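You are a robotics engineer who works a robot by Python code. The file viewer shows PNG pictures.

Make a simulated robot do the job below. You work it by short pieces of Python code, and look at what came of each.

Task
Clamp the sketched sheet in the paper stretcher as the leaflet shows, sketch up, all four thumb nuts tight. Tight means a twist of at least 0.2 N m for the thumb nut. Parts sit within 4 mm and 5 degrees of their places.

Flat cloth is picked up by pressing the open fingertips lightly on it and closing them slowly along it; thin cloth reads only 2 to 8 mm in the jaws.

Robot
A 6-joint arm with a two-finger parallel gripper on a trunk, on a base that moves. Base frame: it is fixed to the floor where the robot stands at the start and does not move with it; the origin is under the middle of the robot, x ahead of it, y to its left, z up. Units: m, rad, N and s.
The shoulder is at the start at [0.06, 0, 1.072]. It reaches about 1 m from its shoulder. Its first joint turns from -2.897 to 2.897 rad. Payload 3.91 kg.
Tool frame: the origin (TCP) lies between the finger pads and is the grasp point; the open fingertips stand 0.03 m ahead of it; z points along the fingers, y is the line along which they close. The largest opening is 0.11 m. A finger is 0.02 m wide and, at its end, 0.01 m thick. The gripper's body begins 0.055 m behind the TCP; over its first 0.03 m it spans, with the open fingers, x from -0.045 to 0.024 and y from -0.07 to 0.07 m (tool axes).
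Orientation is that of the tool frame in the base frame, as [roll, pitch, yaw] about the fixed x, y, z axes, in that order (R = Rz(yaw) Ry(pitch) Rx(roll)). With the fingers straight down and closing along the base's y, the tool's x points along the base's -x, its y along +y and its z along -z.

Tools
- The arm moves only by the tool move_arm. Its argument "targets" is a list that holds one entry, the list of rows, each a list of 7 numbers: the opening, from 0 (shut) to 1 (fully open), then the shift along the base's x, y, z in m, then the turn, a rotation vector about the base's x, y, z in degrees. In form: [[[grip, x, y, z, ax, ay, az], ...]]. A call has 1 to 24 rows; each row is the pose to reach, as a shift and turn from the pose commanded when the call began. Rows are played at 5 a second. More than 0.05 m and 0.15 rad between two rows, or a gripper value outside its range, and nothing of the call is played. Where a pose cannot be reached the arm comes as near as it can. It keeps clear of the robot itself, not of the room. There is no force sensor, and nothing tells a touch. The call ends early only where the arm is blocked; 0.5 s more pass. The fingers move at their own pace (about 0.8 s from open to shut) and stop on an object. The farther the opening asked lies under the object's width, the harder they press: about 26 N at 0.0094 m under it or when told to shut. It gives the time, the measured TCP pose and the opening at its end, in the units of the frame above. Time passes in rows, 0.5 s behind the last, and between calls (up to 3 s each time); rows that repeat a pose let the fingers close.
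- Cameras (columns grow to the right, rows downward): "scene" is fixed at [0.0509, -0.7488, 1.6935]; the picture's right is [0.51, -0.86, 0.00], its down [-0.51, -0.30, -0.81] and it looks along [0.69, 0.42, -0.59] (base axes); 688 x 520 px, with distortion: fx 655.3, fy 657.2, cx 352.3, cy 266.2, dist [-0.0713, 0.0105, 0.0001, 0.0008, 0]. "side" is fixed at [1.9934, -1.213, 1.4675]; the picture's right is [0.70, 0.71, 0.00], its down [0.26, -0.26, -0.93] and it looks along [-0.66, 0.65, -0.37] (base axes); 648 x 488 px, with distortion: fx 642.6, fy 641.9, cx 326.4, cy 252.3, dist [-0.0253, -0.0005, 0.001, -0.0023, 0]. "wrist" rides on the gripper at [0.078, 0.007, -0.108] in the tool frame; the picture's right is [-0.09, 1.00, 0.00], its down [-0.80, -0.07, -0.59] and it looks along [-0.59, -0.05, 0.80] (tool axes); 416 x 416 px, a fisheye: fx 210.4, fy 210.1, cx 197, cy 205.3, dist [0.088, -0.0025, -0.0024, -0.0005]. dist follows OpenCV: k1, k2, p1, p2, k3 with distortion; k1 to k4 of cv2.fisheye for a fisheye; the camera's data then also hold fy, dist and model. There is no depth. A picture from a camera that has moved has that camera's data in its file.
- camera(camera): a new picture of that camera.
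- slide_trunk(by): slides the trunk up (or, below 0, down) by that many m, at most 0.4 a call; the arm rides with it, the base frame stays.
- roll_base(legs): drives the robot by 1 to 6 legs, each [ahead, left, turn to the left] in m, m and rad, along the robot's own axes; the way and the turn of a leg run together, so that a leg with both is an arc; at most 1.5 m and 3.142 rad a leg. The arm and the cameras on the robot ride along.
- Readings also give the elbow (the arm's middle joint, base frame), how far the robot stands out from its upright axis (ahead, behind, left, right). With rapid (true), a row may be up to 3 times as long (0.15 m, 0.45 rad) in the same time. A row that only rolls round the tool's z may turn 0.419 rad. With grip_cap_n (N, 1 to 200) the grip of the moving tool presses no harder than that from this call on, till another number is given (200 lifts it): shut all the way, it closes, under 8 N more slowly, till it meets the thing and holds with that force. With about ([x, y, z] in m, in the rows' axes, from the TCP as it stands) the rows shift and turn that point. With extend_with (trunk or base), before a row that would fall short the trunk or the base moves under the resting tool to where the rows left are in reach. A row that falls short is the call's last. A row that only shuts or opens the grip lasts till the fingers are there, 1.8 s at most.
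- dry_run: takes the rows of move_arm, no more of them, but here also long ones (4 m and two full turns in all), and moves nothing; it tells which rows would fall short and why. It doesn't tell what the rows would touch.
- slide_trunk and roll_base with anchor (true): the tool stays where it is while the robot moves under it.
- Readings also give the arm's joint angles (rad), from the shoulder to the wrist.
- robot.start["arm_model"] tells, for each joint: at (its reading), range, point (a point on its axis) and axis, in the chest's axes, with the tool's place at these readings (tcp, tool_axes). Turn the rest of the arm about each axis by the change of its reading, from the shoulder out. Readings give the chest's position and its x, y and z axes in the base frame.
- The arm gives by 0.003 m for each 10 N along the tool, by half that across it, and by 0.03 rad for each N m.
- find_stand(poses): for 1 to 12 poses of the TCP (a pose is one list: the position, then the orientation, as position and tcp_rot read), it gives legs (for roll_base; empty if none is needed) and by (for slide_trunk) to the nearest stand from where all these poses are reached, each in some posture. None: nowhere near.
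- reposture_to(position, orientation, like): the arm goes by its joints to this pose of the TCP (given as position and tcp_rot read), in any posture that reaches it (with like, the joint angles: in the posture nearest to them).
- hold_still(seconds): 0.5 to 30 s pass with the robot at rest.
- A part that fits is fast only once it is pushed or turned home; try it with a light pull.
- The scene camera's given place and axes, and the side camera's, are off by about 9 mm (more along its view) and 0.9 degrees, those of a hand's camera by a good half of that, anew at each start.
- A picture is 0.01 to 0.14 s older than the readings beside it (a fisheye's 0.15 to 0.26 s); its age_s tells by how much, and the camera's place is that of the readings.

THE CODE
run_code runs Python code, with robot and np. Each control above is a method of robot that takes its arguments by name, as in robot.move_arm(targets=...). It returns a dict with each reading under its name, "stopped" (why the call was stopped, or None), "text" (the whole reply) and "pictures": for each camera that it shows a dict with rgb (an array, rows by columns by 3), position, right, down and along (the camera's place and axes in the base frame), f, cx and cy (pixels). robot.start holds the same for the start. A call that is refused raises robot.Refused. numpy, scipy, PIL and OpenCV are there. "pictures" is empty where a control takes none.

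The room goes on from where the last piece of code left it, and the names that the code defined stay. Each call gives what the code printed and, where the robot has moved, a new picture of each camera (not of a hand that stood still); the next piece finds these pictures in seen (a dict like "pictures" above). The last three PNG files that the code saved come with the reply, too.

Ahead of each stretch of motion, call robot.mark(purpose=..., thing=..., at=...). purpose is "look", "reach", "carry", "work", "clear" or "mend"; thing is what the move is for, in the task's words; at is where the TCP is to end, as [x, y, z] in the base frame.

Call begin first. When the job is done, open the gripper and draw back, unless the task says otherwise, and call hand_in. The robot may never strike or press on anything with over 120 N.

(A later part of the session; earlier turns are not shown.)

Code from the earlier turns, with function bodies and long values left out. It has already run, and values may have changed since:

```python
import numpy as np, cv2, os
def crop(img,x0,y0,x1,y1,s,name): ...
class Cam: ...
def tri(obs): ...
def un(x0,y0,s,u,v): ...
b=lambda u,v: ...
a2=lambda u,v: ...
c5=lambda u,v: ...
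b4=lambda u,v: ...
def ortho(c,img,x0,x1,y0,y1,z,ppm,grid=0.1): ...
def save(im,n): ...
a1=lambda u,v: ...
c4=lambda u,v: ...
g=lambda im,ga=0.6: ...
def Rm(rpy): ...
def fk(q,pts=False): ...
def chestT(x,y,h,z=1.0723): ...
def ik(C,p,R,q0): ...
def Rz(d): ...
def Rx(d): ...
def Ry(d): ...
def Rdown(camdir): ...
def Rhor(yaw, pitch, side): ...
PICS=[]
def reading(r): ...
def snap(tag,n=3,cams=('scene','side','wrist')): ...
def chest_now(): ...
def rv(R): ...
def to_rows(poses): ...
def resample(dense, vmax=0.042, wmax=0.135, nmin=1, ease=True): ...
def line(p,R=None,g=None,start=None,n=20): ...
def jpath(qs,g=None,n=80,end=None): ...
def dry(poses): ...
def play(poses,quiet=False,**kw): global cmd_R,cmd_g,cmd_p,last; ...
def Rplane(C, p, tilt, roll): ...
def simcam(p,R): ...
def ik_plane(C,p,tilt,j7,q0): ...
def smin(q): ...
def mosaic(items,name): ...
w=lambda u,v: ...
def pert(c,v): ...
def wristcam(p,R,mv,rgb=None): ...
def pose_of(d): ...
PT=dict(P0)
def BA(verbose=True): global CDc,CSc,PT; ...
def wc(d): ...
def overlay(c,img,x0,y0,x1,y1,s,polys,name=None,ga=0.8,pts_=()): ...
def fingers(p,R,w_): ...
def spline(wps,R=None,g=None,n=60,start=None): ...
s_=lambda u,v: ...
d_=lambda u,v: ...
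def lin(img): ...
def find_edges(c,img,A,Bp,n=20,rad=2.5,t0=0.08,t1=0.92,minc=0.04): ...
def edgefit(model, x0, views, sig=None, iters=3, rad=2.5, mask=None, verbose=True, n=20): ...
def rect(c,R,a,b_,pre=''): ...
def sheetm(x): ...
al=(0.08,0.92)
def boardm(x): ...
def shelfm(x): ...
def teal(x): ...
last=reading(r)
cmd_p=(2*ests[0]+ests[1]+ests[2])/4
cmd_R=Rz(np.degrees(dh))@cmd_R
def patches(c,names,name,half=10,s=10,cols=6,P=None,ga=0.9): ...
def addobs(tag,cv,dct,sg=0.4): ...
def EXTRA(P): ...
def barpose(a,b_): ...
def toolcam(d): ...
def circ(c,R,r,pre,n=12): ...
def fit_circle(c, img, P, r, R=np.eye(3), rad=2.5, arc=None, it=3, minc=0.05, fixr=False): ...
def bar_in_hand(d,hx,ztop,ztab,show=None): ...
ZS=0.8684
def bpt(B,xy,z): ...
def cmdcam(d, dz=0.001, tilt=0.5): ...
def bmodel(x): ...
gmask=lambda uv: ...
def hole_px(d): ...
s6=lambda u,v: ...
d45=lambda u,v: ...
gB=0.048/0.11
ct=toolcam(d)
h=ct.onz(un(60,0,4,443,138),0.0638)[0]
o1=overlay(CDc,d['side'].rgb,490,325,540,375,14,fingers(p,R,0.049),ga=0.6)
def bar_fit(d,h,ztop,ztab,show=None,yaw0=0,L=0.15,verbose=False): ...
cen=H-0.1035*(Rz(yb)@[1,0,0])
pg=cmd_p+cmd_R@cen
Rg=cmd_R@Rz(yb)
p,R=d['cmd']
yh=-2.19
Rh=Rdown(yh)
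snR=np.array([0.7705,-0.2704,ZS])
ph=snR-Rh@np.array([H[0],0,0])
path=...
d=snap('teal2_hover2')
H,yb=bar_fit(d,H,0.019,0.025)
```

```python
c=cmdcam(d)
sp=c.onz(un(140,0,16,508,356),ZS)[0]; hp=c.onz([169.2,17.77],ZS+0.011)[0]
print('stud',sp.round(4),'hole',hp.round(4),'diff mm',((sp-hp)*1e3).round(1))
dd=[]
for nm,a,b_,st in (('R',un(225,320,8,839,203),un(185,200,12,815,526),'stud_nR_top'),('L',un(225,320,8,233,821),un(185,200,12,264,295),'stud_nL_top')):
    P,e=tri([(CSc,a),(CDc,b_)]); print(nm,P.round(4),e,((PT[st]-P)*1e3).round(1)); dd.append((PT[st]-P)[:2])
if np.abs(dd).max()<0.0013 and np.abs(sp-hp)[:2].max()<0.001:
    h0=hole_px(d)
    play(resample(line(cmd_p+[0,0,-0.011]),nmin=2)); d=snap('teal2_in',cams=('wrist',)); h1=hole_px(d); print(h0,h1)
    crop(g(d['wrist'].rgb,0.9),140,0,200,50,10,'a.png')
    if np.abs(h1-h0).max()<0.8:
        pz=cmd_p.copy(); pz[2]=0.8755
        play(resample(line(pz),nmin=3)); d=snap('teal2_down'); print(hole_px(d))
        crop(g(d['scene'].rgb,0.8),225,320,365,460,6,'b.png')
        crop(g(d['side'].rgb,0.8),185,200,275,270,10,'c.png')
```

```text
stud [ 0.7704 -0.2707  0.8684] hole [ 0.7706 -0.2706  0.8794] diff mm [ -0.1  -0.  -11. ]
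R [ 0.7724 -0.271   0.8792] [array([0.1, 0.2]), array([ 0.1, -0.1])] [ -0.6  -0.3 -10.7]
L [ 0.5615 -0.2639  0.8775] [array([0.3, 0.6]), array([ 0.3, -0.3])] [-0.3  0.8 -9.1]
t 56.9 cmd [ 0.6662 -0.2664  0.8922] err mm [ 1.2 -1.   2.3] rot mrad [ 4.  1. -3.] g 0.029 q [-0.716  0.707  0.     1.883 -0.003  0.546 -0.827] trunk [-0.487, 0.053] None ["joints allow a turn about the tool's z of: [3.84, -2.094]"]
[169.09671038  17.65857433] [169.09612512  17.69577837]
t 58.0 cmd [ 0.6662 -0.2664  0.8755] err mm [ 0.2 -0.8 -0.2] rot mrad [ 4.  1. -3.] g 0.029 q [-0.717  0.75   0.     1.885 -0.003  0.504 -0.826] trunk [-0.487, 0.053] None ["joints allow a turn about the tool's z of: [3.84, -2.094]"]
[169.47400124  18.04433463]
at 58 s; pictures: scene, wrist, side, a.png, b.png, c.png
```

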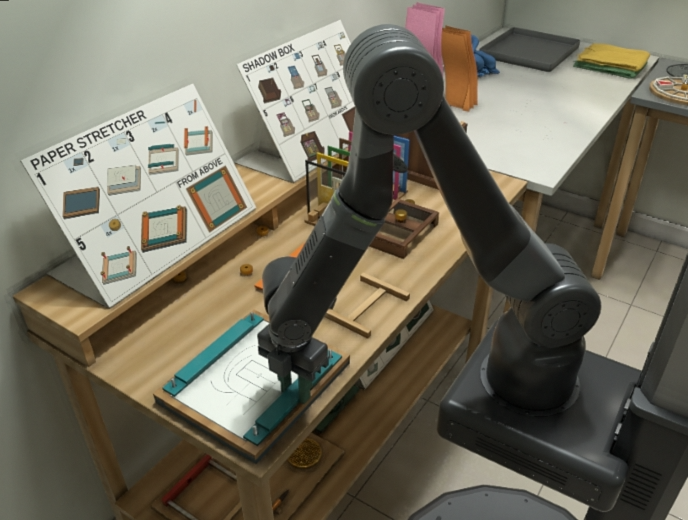

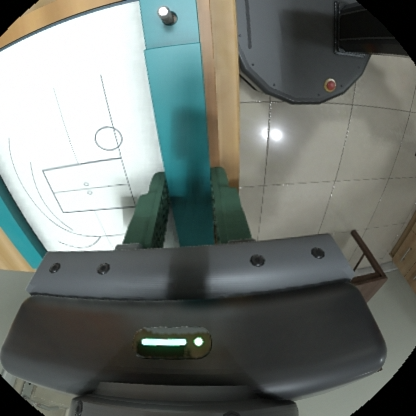

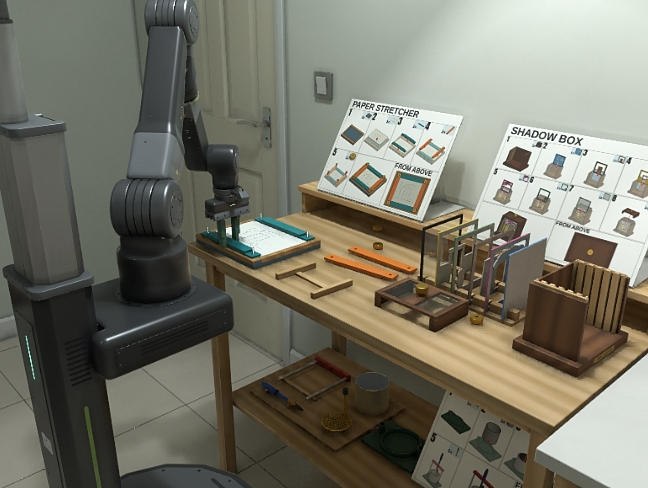

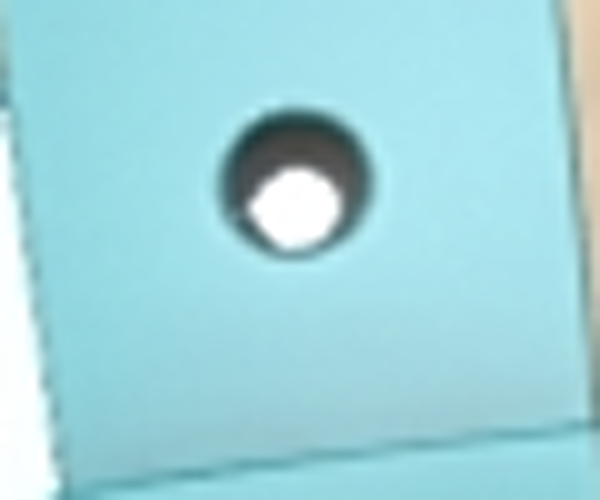

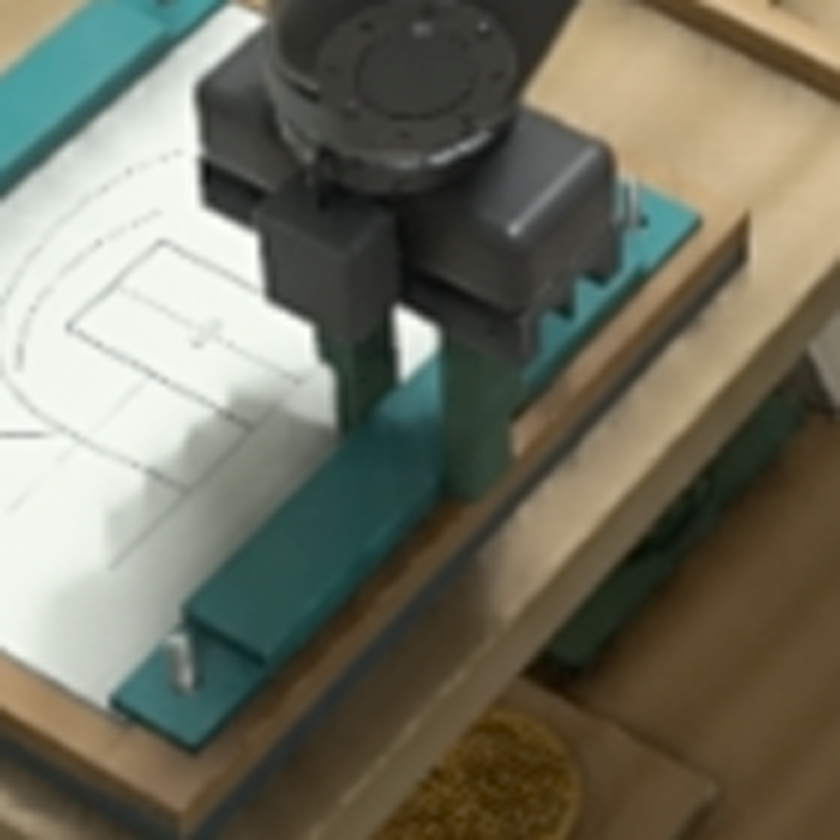

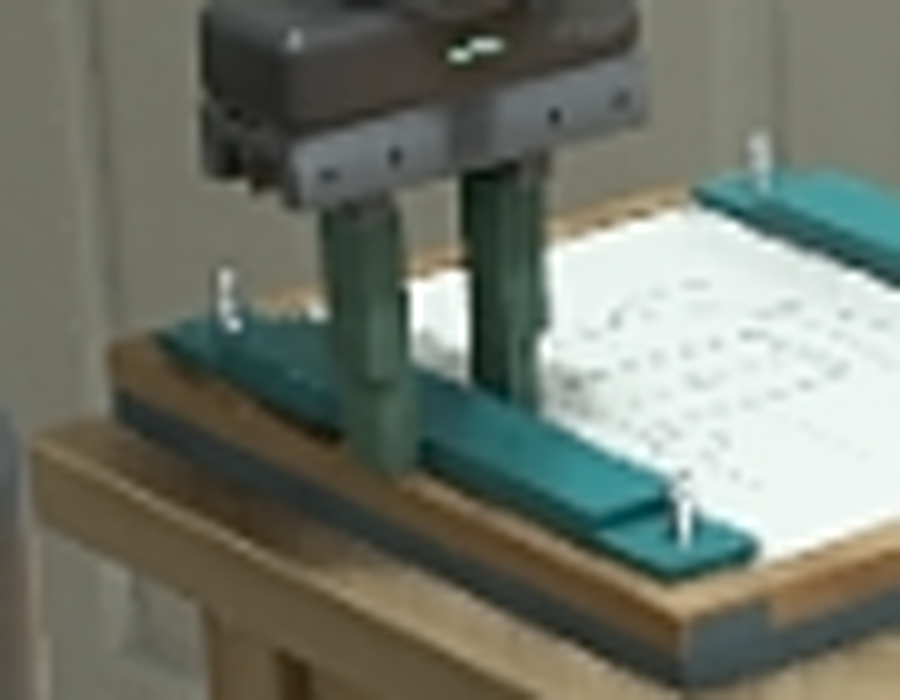

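```python
def release(thing,gopen=gB):
    robot.mark(purpose='clear',thing=thing,at=(cmd_p+[0,0,0.03]).tolist())
    return [(cmd_p.copy(),cmd_R,gopen),(cmd_p+[0,0,0.012],cmd_R,gopen),(cmd_p+[0,0,0.034],cmd_R,gopen)]
play(release('second teal bar'),quiet=True)
cO,yO=barpose('or2_hL','or2_hR'); print(cO,yO)
pg=np.r_[cO[0]-0.001,cO[1]+0.001,0.8488]
robot.mark(purpose='reach',thing='first orange bar',at=pg.tolist())
play(resample(spline([cmd_p+[0.04,0.02,0.02],pg+[-0.07,-0.035,0.075],pg+[0,0,0.035]],R=Rdown(yO)),vmax=0.046)); d=snap('or2_hover')
ct=toolcam(d); zt=cmd_p[2]+0.001-0.831
H,yb=bar_fit(d,[0.092,0,0],zt,zt,'a.png',L=0.14)
crop(g(d['scene'].rgb,0.8),140,290,365,465,5,'b.png')
```

```text
[ 0.98671099 -0.09807189  0.8309608 ] 5.955718521809832
t 62.3 cmd [ 0.9857 -0.0971  0.8838] err mm [ 1.  -0.5  2.3] rot mrad [ 2.  5. -4.] g 0.0482 q [ 0.089  0.881  0.     1.482  0.009  0.775 -1.778] trunk [-0.487, 0.053] None ["joints allow a turn about the tool's z of: [4.712, -1.222]"]
edge y 0.0003 yaw -0.31 deg width 0.0292 | hole [0.0903 0.0003 0.0538] r 0.0040 40 0.02 px [176.31  47.76]
at 62 s; pictures: scene, wrist, side, a.png, b.png
```

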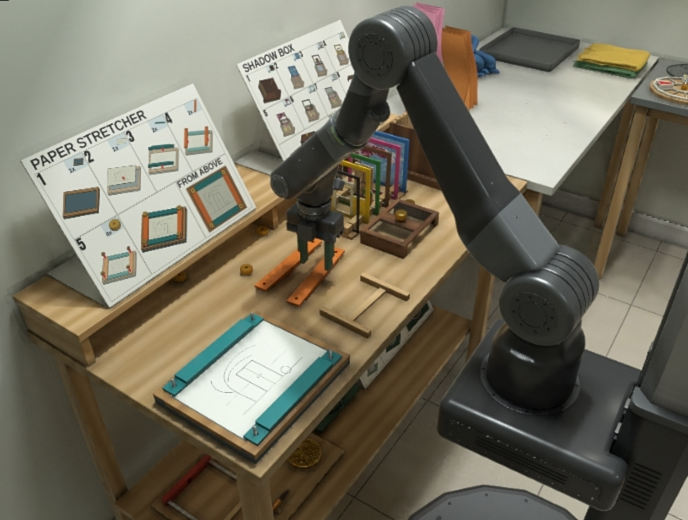

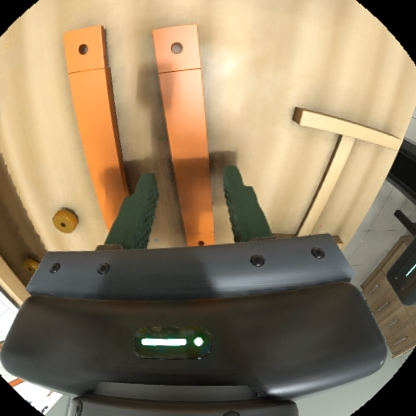

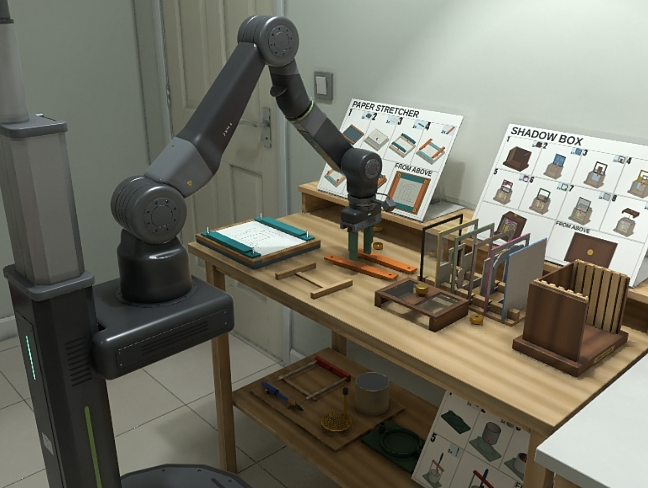

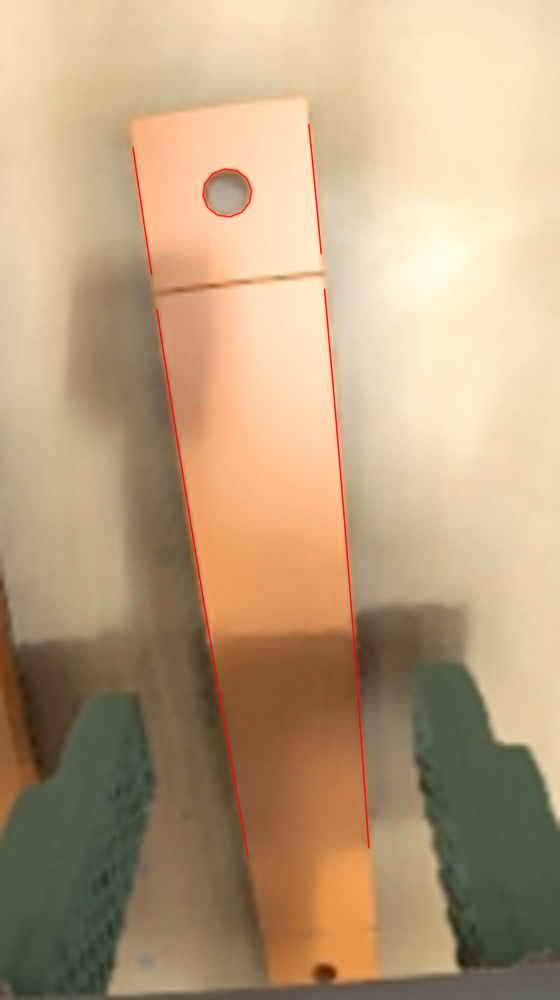

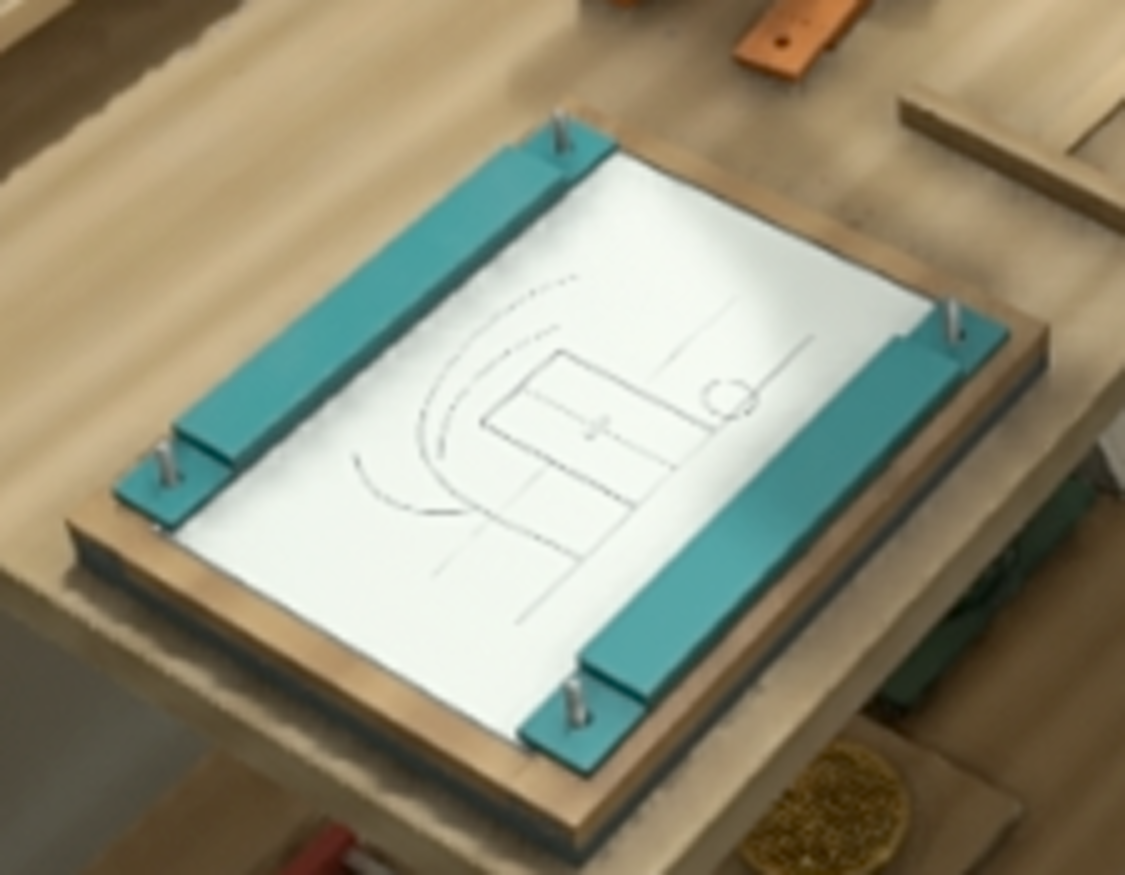

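```python
print('orange seam',ct.onz(un(120,0,4,240,282),zt)-H,'end',ct.onz(un(120,0,4,220,104),zt)-H)
c_=toolcam([x for x in PICS if x['tag']=='teal2_grip'][0]); print('teal step',c_.onz(un(120,0,4,210,183),0.019)-[0.1044,0,0])
cen=H-0.092*(Rz(yb)@[1,0,0]); cen[2]=0
pg=cmd_p+cmd_R@cen; pg[2]=0.8486; Rg=cmd_R@Rz(yb); print(pg,yb)
robot.mark(purpose='reach',thing='first orange bar',at=pg.tolist())
play(resample(spline([pg+[0,0,0.018],pg],R=Rg),vmax=0.016)+[(pg,Rg,0.0)]); d=snap('or2_grip',cams=('wrist',))
H,yb=bar_fit(d,[0.092,0],0.019,0.019,L=0.14)
assert 0.027<last['g']<0.031
yh=87.81; Rh=Rdown(yh); sfL=np.array([0.7773,-0.0860,ZS])-0.2103*(Rz(-2.19)@[1,0,0]); print(sfL)
ph=sfL-Rh@np.array([H[0],0,0]); ph[2]=0.9025
robot.mark(purpose='carry',thing='first orange bar',at=[ph[0],ph[1],0.875])
p1=cmd_p+[-0.003,-0.001,0.025]
dense=line(p1,n=5)+spline([p1+[-0.04,-0.015,0.04],ph+[0.08,0.005,0.016],ph+[0.012,0,0.008]],R=Rh,start=(p1,cmd_R,0.0))[1:]
dense+=line(ph,start=dense[-1],n=5)[1:]
path=resample(dense,vmax=0.036); print(len(path))
play(path); d=snap('or2_hover2')
H,yb=bar_fit(d,H,0.019,0.019,L=0.14)
crop(g(d['wrist'].rgb,0.9),140,10,200,60,16,'a.png')
crop(g(d['scene'].rgb,0.8),145,340,285,460,8,'b.png')
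crop(g(d['side'].rgb,0.8),190,190,290,260,12,'c.png')
```

```text
orange seam [[-0.01536995  0.00048907 -0.        ]] end [[ 0.01492056  0.00056769 -0.        ]]
teal step [[-0.01580568  0.00050959  0.019     ]]
[ 0.98406751 -0.09801581  0.8486    ] -0.3072545500878978
t 64.4 cmd [ 0.9841 -0.098   0.8486] err mm [ 0.8 -0.3  3.1] rot mrad [ 1.  4. -4.] g 0.029 q [ 0.086  0.949  0.     1.485  0.003  0.703 -1.78 ] trunk [-0.487, 0.053] None ["joints allow a turn about the tool's z of: [4.712, -1.222]"]
edge y 0.0003 yaw 0.31 deg width 0.0293 | hole [0.0935 0.0003 0.019 ] r 0.0041 40 0.03 px [170.6  36.2]
[ 0.5671536  -0.07796372  0.8684    ]
15
t 68.5 cmd [ 0.5636 -0.1714  0.9025] err mm [ 1.  -1.7  0.5] rot mrad [ 4.  2. -3.] g 0.029 q [-0.747  0.86   0.     1.459  0.002  0.819 -2.37 ] trunk [-0.487, 0.053] None ["joints allow a turn about the tool's z of: [5.236, -0.524]"]
edge y 0.0003 yaw 0.12 deg width 0.0299 | hole [0.0936 0.0004 0.019 ] r 0.0038 40 0.05 px [170.71  36.03]
at 69 s; pictures: scene, wrist, side, a.png, b.png, c.png
```

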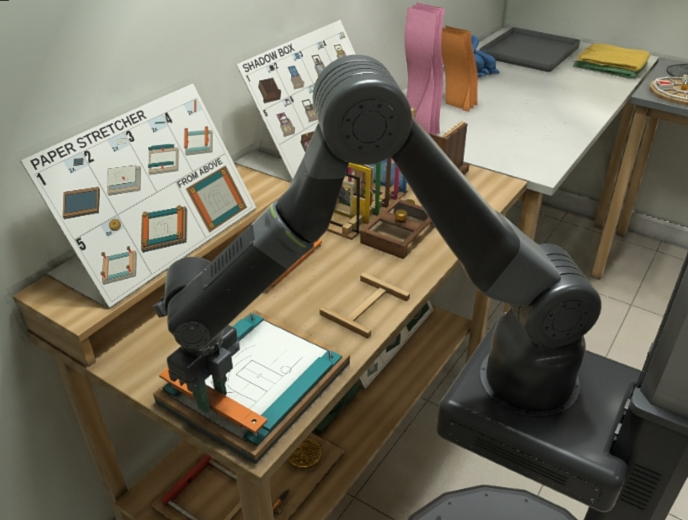

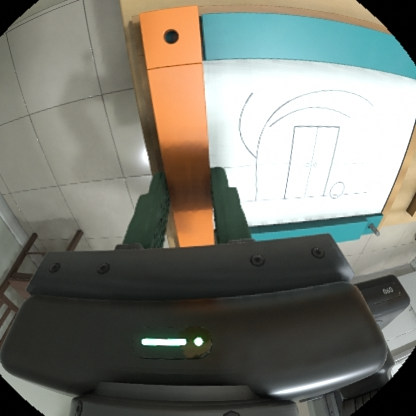

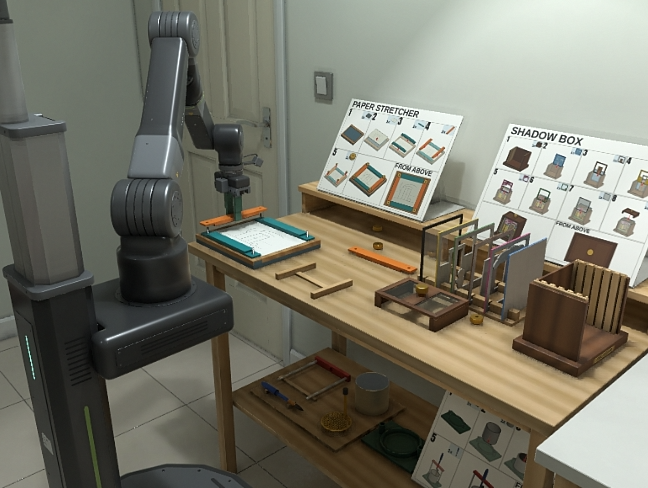

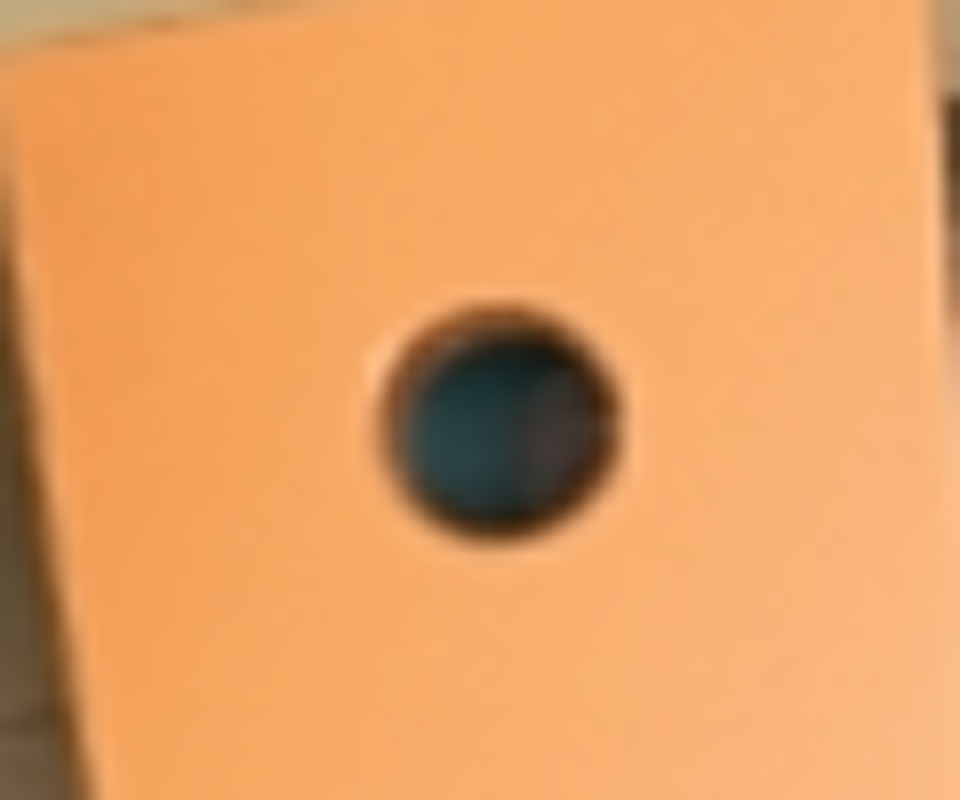

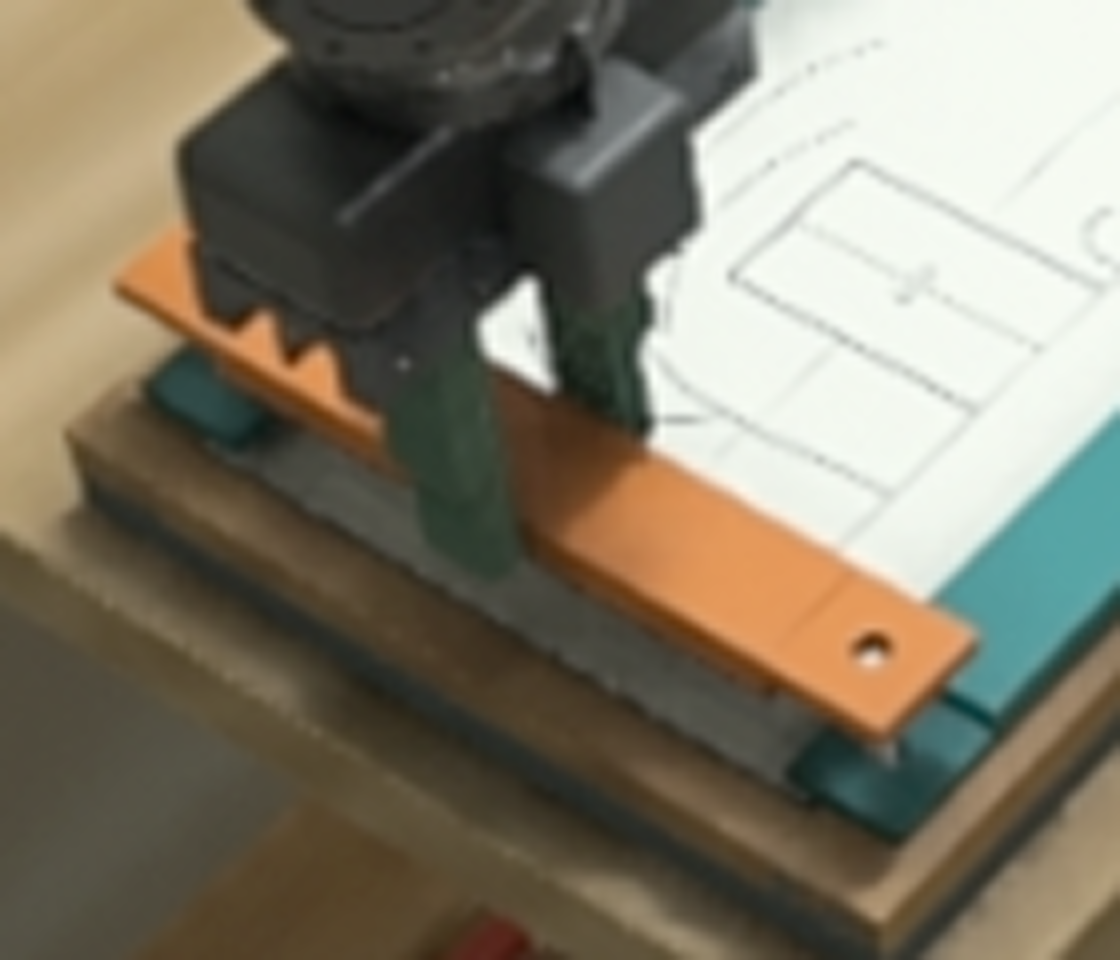

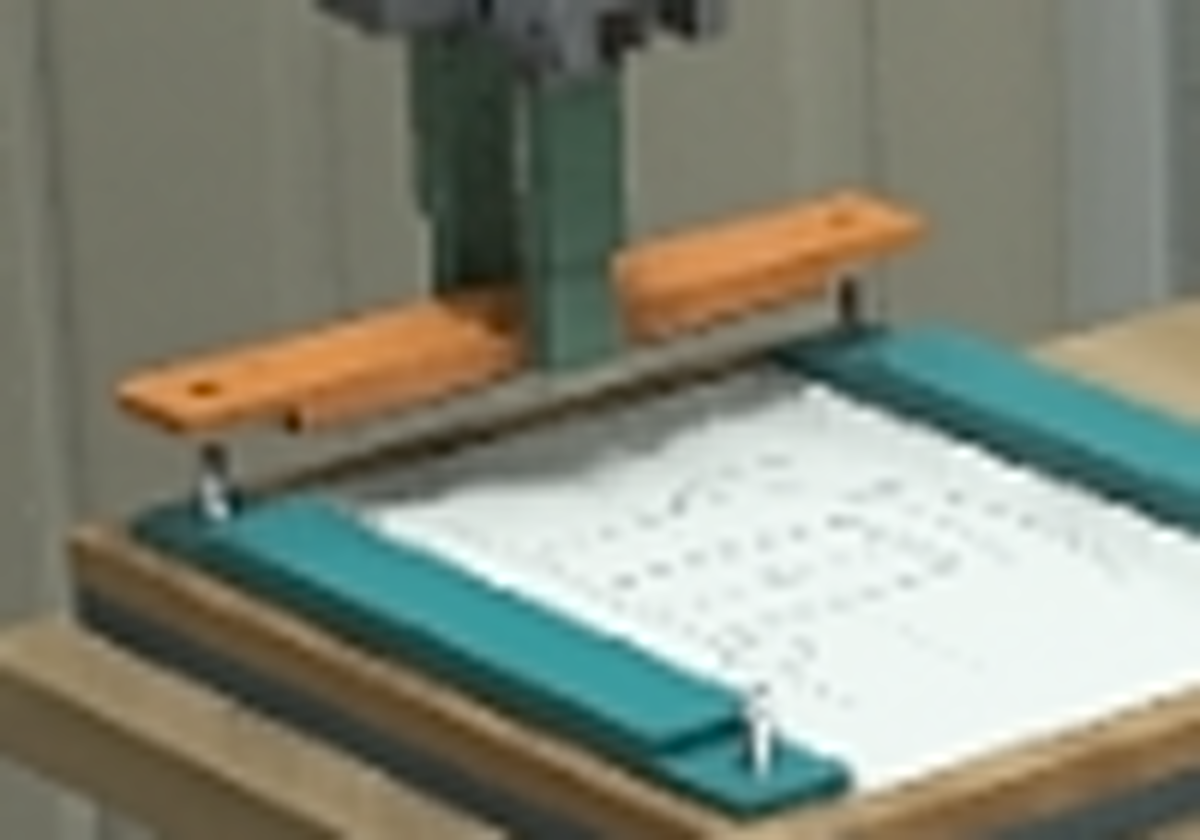

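```python
c=cmdcam(d); zo=cmd_p[2]+0.001-0.019
uB=Rz(-2.19)@np.array([1.,0,0]); vB=Rz(-2.19)@np.array([0,1.,0])
hp=c.onz([170.71,36.03],zo)[0]; sp=c.onz(un(140,10,16,570,432),ZS)[0]
bf=lambda P:np.array([(P-hp)@uB,(P-hp)@vB])*1e3
print('hole',hp.round(4),'stud rel',bf(sp).round(1))
def tealedges(x):
    o=np.r_[hp[:2],0.8572]
    f=lambda a,b_: o+a*uB+b_*vB
    return {'fi':(f(0.018,x[0]),f(0.19,x[0]+x[1]*0.172)),'fo':(f(0.018,x[2]),f(0.19,x[2]+x[1]*0.172)),'st':(f(x[3],-0.013),f(x[3],0.013)),'ni':(f(0.018,x[4]),f(0.19,x[4]+x[1]*0.172))}
x=edgefit(tealedges,[-0.015,0,0.015,0.016,-0.169],[(c,c.rgb,{'fi':(0.05,0.7),'fo':(0.05,0.6),'st':al})],sig=[.003,.02,.003,.003,.003],rad=2.5)
print((x*1e3).round(1))
overlay(c,c.rgb,130,0,290,90,8,[(v,(255,0,0)) for v in tealedges(x).values()],'a.png')
overlay(c,c.rgb,230,190,400,260,7,[(v,(255,0,0)) for v in tealedges(x).values()],'b.png')
for nm,a,b_,st in (('near',un(145,340,8,872,649),un(190,190,12,204,389),'stud_nL_top'),):
    P,e=tri([(CSc,a),(CDc,b_)]); print(nm,P.round(4),e,((PT[st]-P)*1e3).round(1))
P=CDc.onz(un(190,190,12,841,218),zo)[0]; print(P)
print('side px: hole far',un(190,190,12,841,218),'pred from stud',CDc.proj(np.r_[PT['stud_fL_top'][:2],zo]))
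crop(g(d['wrist'].rgb,0.45),155,20,190,52,24,'c.png')
```

```text
hole [ 0.5675 -0.0778  0.8845] stud rel [1.2 1.7]
[(0, 'fi', 20, -0.03, 0.16), (0, 'fo', 20, 0.01, 0.16), (0, 'st', 20, -0.02, 0.12)]
[ -14.    -0.1   16.1   15.9 -169. ]
near [ 0.561  -0.264   0.8831] [array([0., 0.]), array([ 0., -0.])] [  0.2   0.9 -14.7]
[ 0.56880852 -0.08028193  0.8845    ]
side px: hole far [259.625      207.70833333] pred from stud [[260.03083841 207.54374301]]
at 69 s; pictures: a.png, b.png, c.png
```

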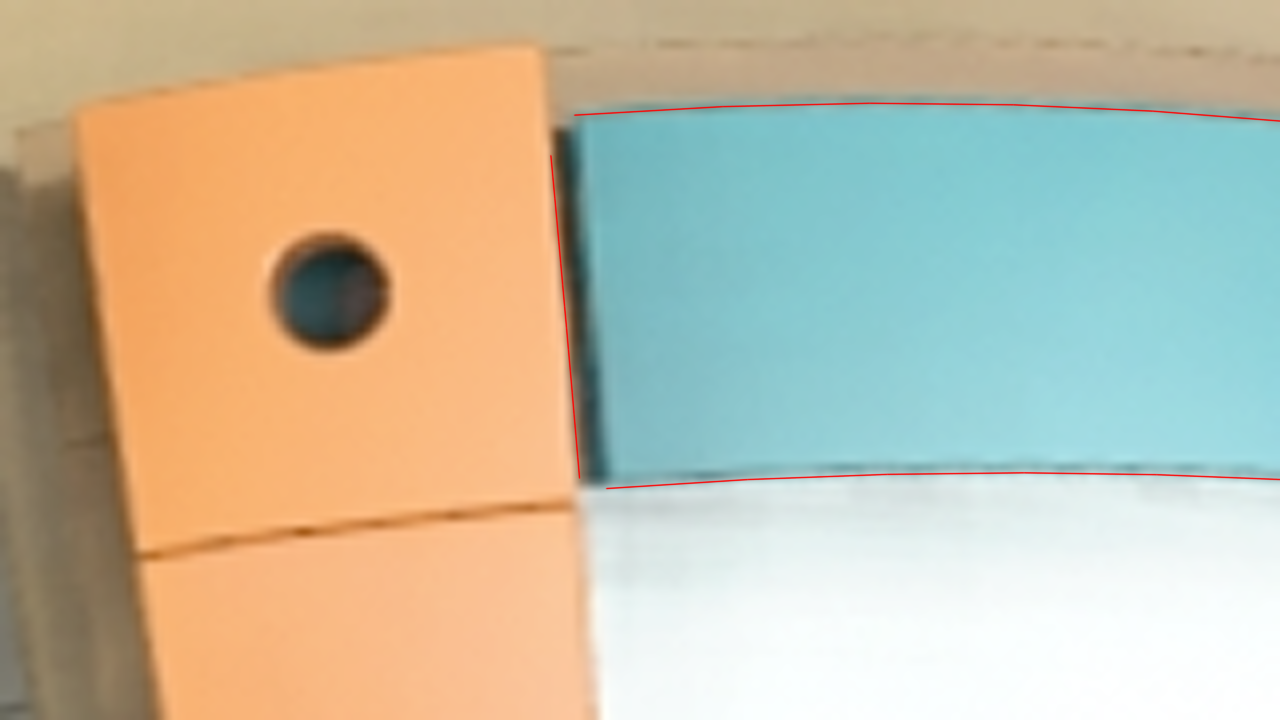

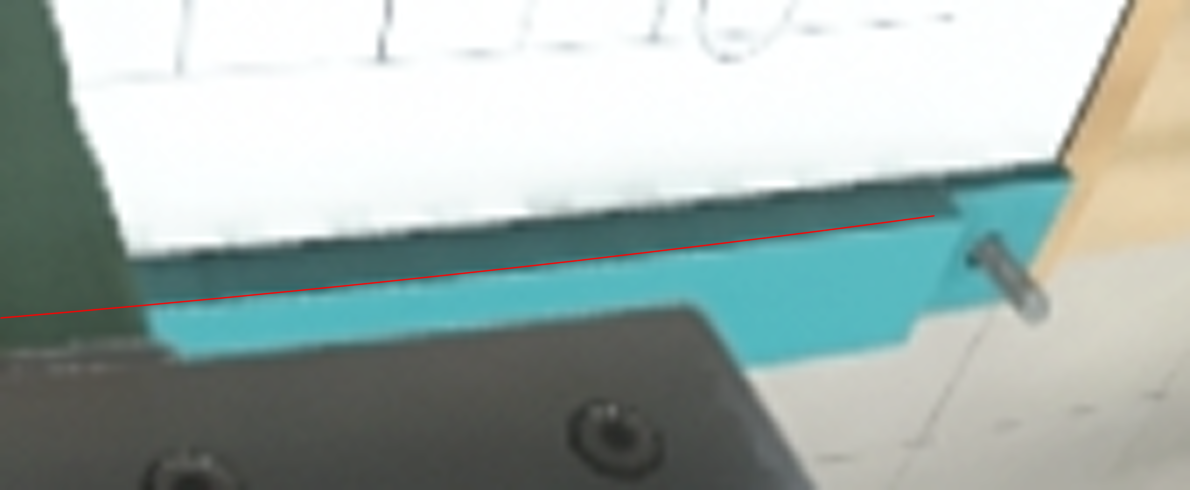

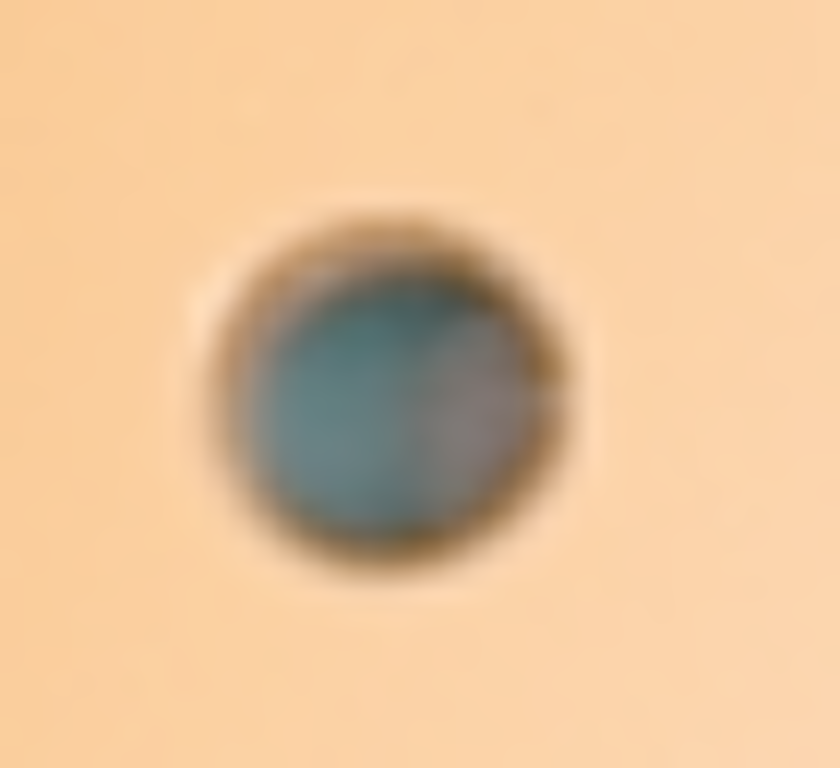

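```python
print('stud rel',bf(c.onz((176.4,37.0),ZS)[0]).round(1),'step',bf(c.onz(un(130,0,8,592,300),0.8572)[0]).round(1))
def barm(L,W=0.03):
    return lambda x: rect(x[:3],Rz(np.degrees(x[3]))@Ry(np.degrees(x[4])),L+x[5],W+x[5])
xo=edgefit(barm(0.214),[0.565,-0.171,0.884,np.radians(87.8),0,0],[(CSc,d['scene'].rgb,{'l':al,'n':(0.03,0.35),'f':(0.03,0.4),'r':(0.65,0.95)}),(CDc,d['side'].rgb,{'l':al,'r':al,'f':(0.05,0.35)})],sig=[.003,.003,.003,.02,.005,.001],rad=1.75)
print('orange',xo[:3].round(4),np.degrees(xo[3:5]).round(2),xo[5])
dq=[x for x in PICS if x['tag']=='or2_hover'][0]
XT={}
for nm,cy in (('far',(0.6737,-0.0825)),('near',(0.6665,-0.2672))):
    xt=edgefit(barm(0.178),[*cy,0.8572,np.radians(-2.2),0,0],[(CSc,dq['scene'].rgb,{'l':al,'n':al,'f':al}),(CDc,dq['side'].rgb,{'r':(0.1,0.6),'n':al,'f':al})],sig=[.003,.003,.001,.02,.002,.0005],rad=1.75)
    XT[nm]=xt; print(nm,xt[:3].round(4),np.degrees(xt[3:5]).round(2),xt[5])
for nm,sg in (('far',1),('near',-1)):
    hO=xo[:3]+Rz(np.degrees(xo[3]))@[sg*0.092,0,0]; hT=XT[nm][:3]+Rz(np.degrees(XT[nm][3]))@[-0.105,0,0]
    print(nm,'teal hole - orange hole',(np.array([(hT-hO)@uB,(hT-hO)@vB])*1e3).round(1))
overlay(CSc,d['scene'].rgb,145,340,285,460,8,[(v,(255,0,0)) for v in barm(0.214)(xo).values()]+[(v,(255,255,0)) for v in barm(0.178)(XT['near']).values()],'a.png')
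overlay(CDc,d['side'].rgb,190,190,290,260,12,[(v,(255,0,0)) for v in barm(0.214)(xo).values()]+[(v,(255,255,0)) for k in XT for v in barm(0.178)(XT[k]).values()],'b.png');
```

```text
stud rel [1.9 1.4] step [18.1  1.2]
[(0, 'l', 20, -0.02, 0.05), (0, 'n', 20, 0.04, 0.1), (0, 'f', 20, -0.02, 0.06), (0, 'r', 20, -0.08, 0.18), (1, 'l', 20, 0.04, 0.08), (1, 'r', 20, 0.02, 0.05), (1, 'f', 20, 0.02, 0.09)]
orange [ 0.5642 -0.1723  0.8839] [87.88 -0.22] -0.00020920348866771806
[(0, 'l', 20, 0.01, 0.06), (0, 'n', 20, 0.01, 0.06), (0, 'f', 20, -0.07, 0.06), (1, 'r', 20, -0.05, 0.02), (1, 'n', 20, 0.06, 0.08), (1, 'f', 20, 0.05, 0.07)]
far [ 0.6737 -0.0826  0.8567] [-2.19  0.05] 0.00011320138186898038
[(0, 'l', 20, 0.03, 0.33), (0, 'n', 20, -0.02, 0.05), (0, 'f', 20, -0.02, 0.04), (1, 'r', 20, -0.05, 0.04), (1, 'n', 20, 0.08, 0.08), (1, 'f', 20, -0.01, 0.07)]
near [ 0.6666 -0.2681  0.8569] [-2.2   0.04] 6.584780503706695e-05
far teal hole - orange hole [1.1 1.8]
near teal hole - orange hole [0.9 0.2]
at 69 s; pictures: a.png, b.png
```

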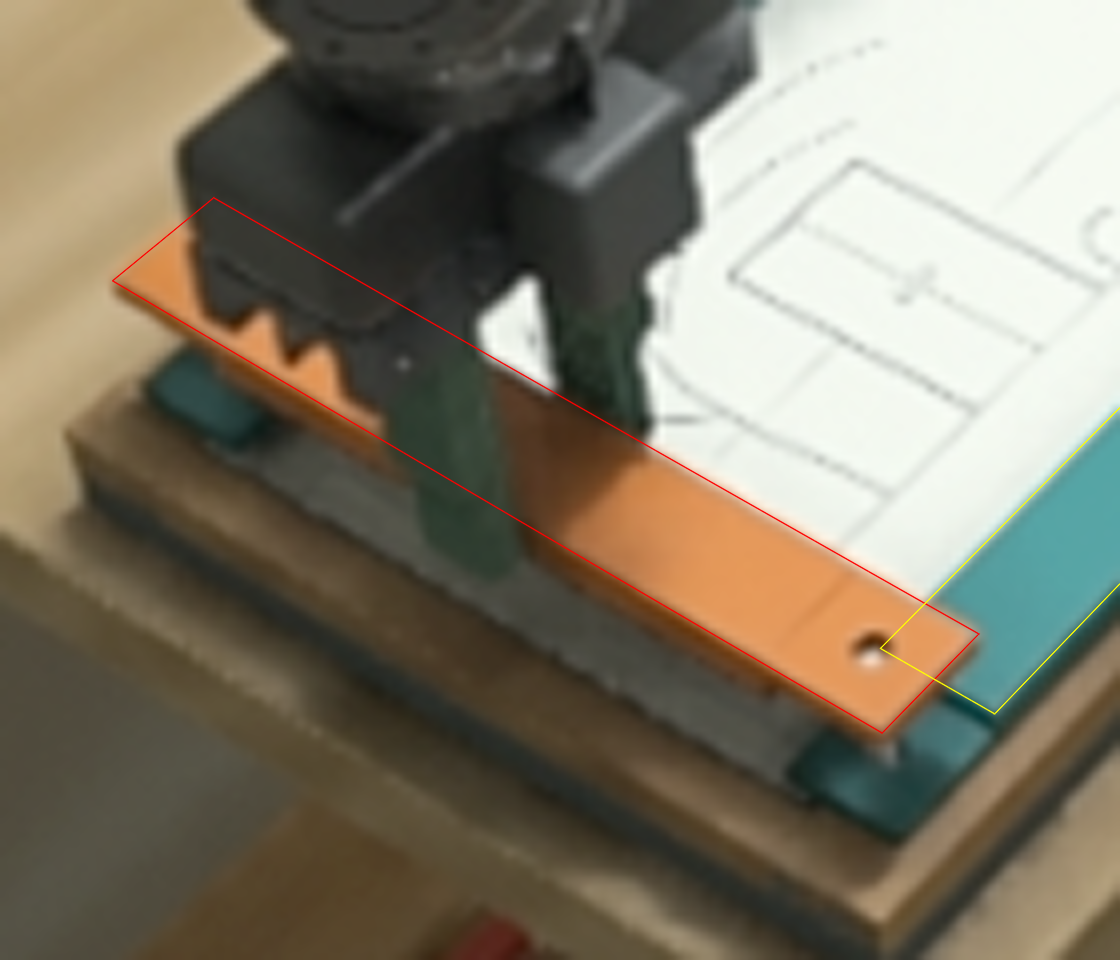

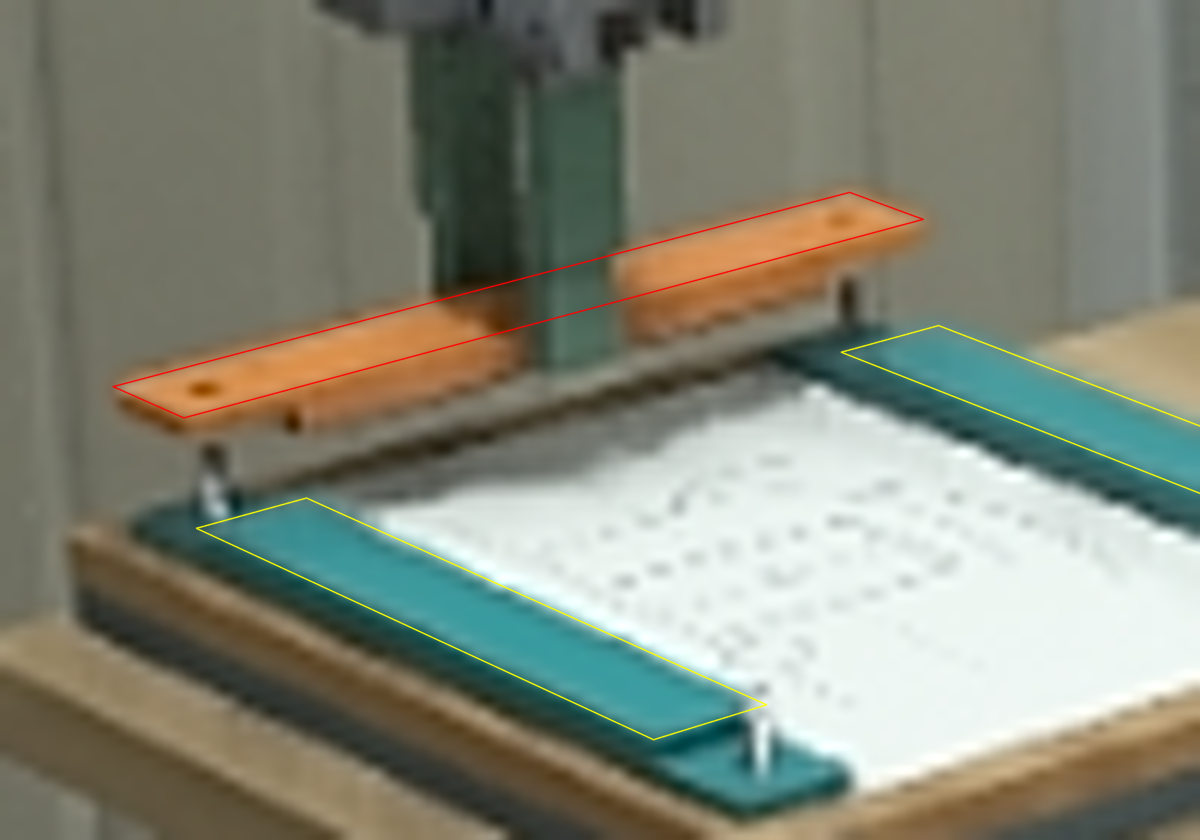

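```python
h0=hole_px(d)
p1=cmd_p+0.0012*uB+0.0011*vB
play([(p1+[0,0,-0.002],cmd_R,0.0),(p1+[0,0,-0.006],cmd_R,0.0),(p1+[0,0,-0.011],cmd_R,0.0),(p1+[0,0,-0.016],cmd_R,0.0)]); d=snap('or2_in'); h1=hole_px(d); print(h0,h1)
crop(g(d['wrist'].rgb,0.7),130,0,230,80,10,'a.png')
crop(g(d['scene'].rgb,0.8),145,340,285,460,7,'b.png')
crop(g(d['side'].rgb,0.8),190,190,290,260,10,'c.png')
```

```text
t 69.7 cmd [ 0.5648 -0.1703  0.8865] err mm [ 0.5 -2.5  1.3] rot mrad [ 4.  1. -3.] g 0.029 q [-0.745  0.888  0.     1.459  0.002  0.789 -2.374] trunk [-0.487, 0.053] None ["joints allow a turn about the tool's z of: [5.236, -0.524]"]
[170.77724682  35.93458447] [170.47575293  36.12755574]
at 70 s; pictures: scene, wrist, side, a.png, b.png, c.png
```

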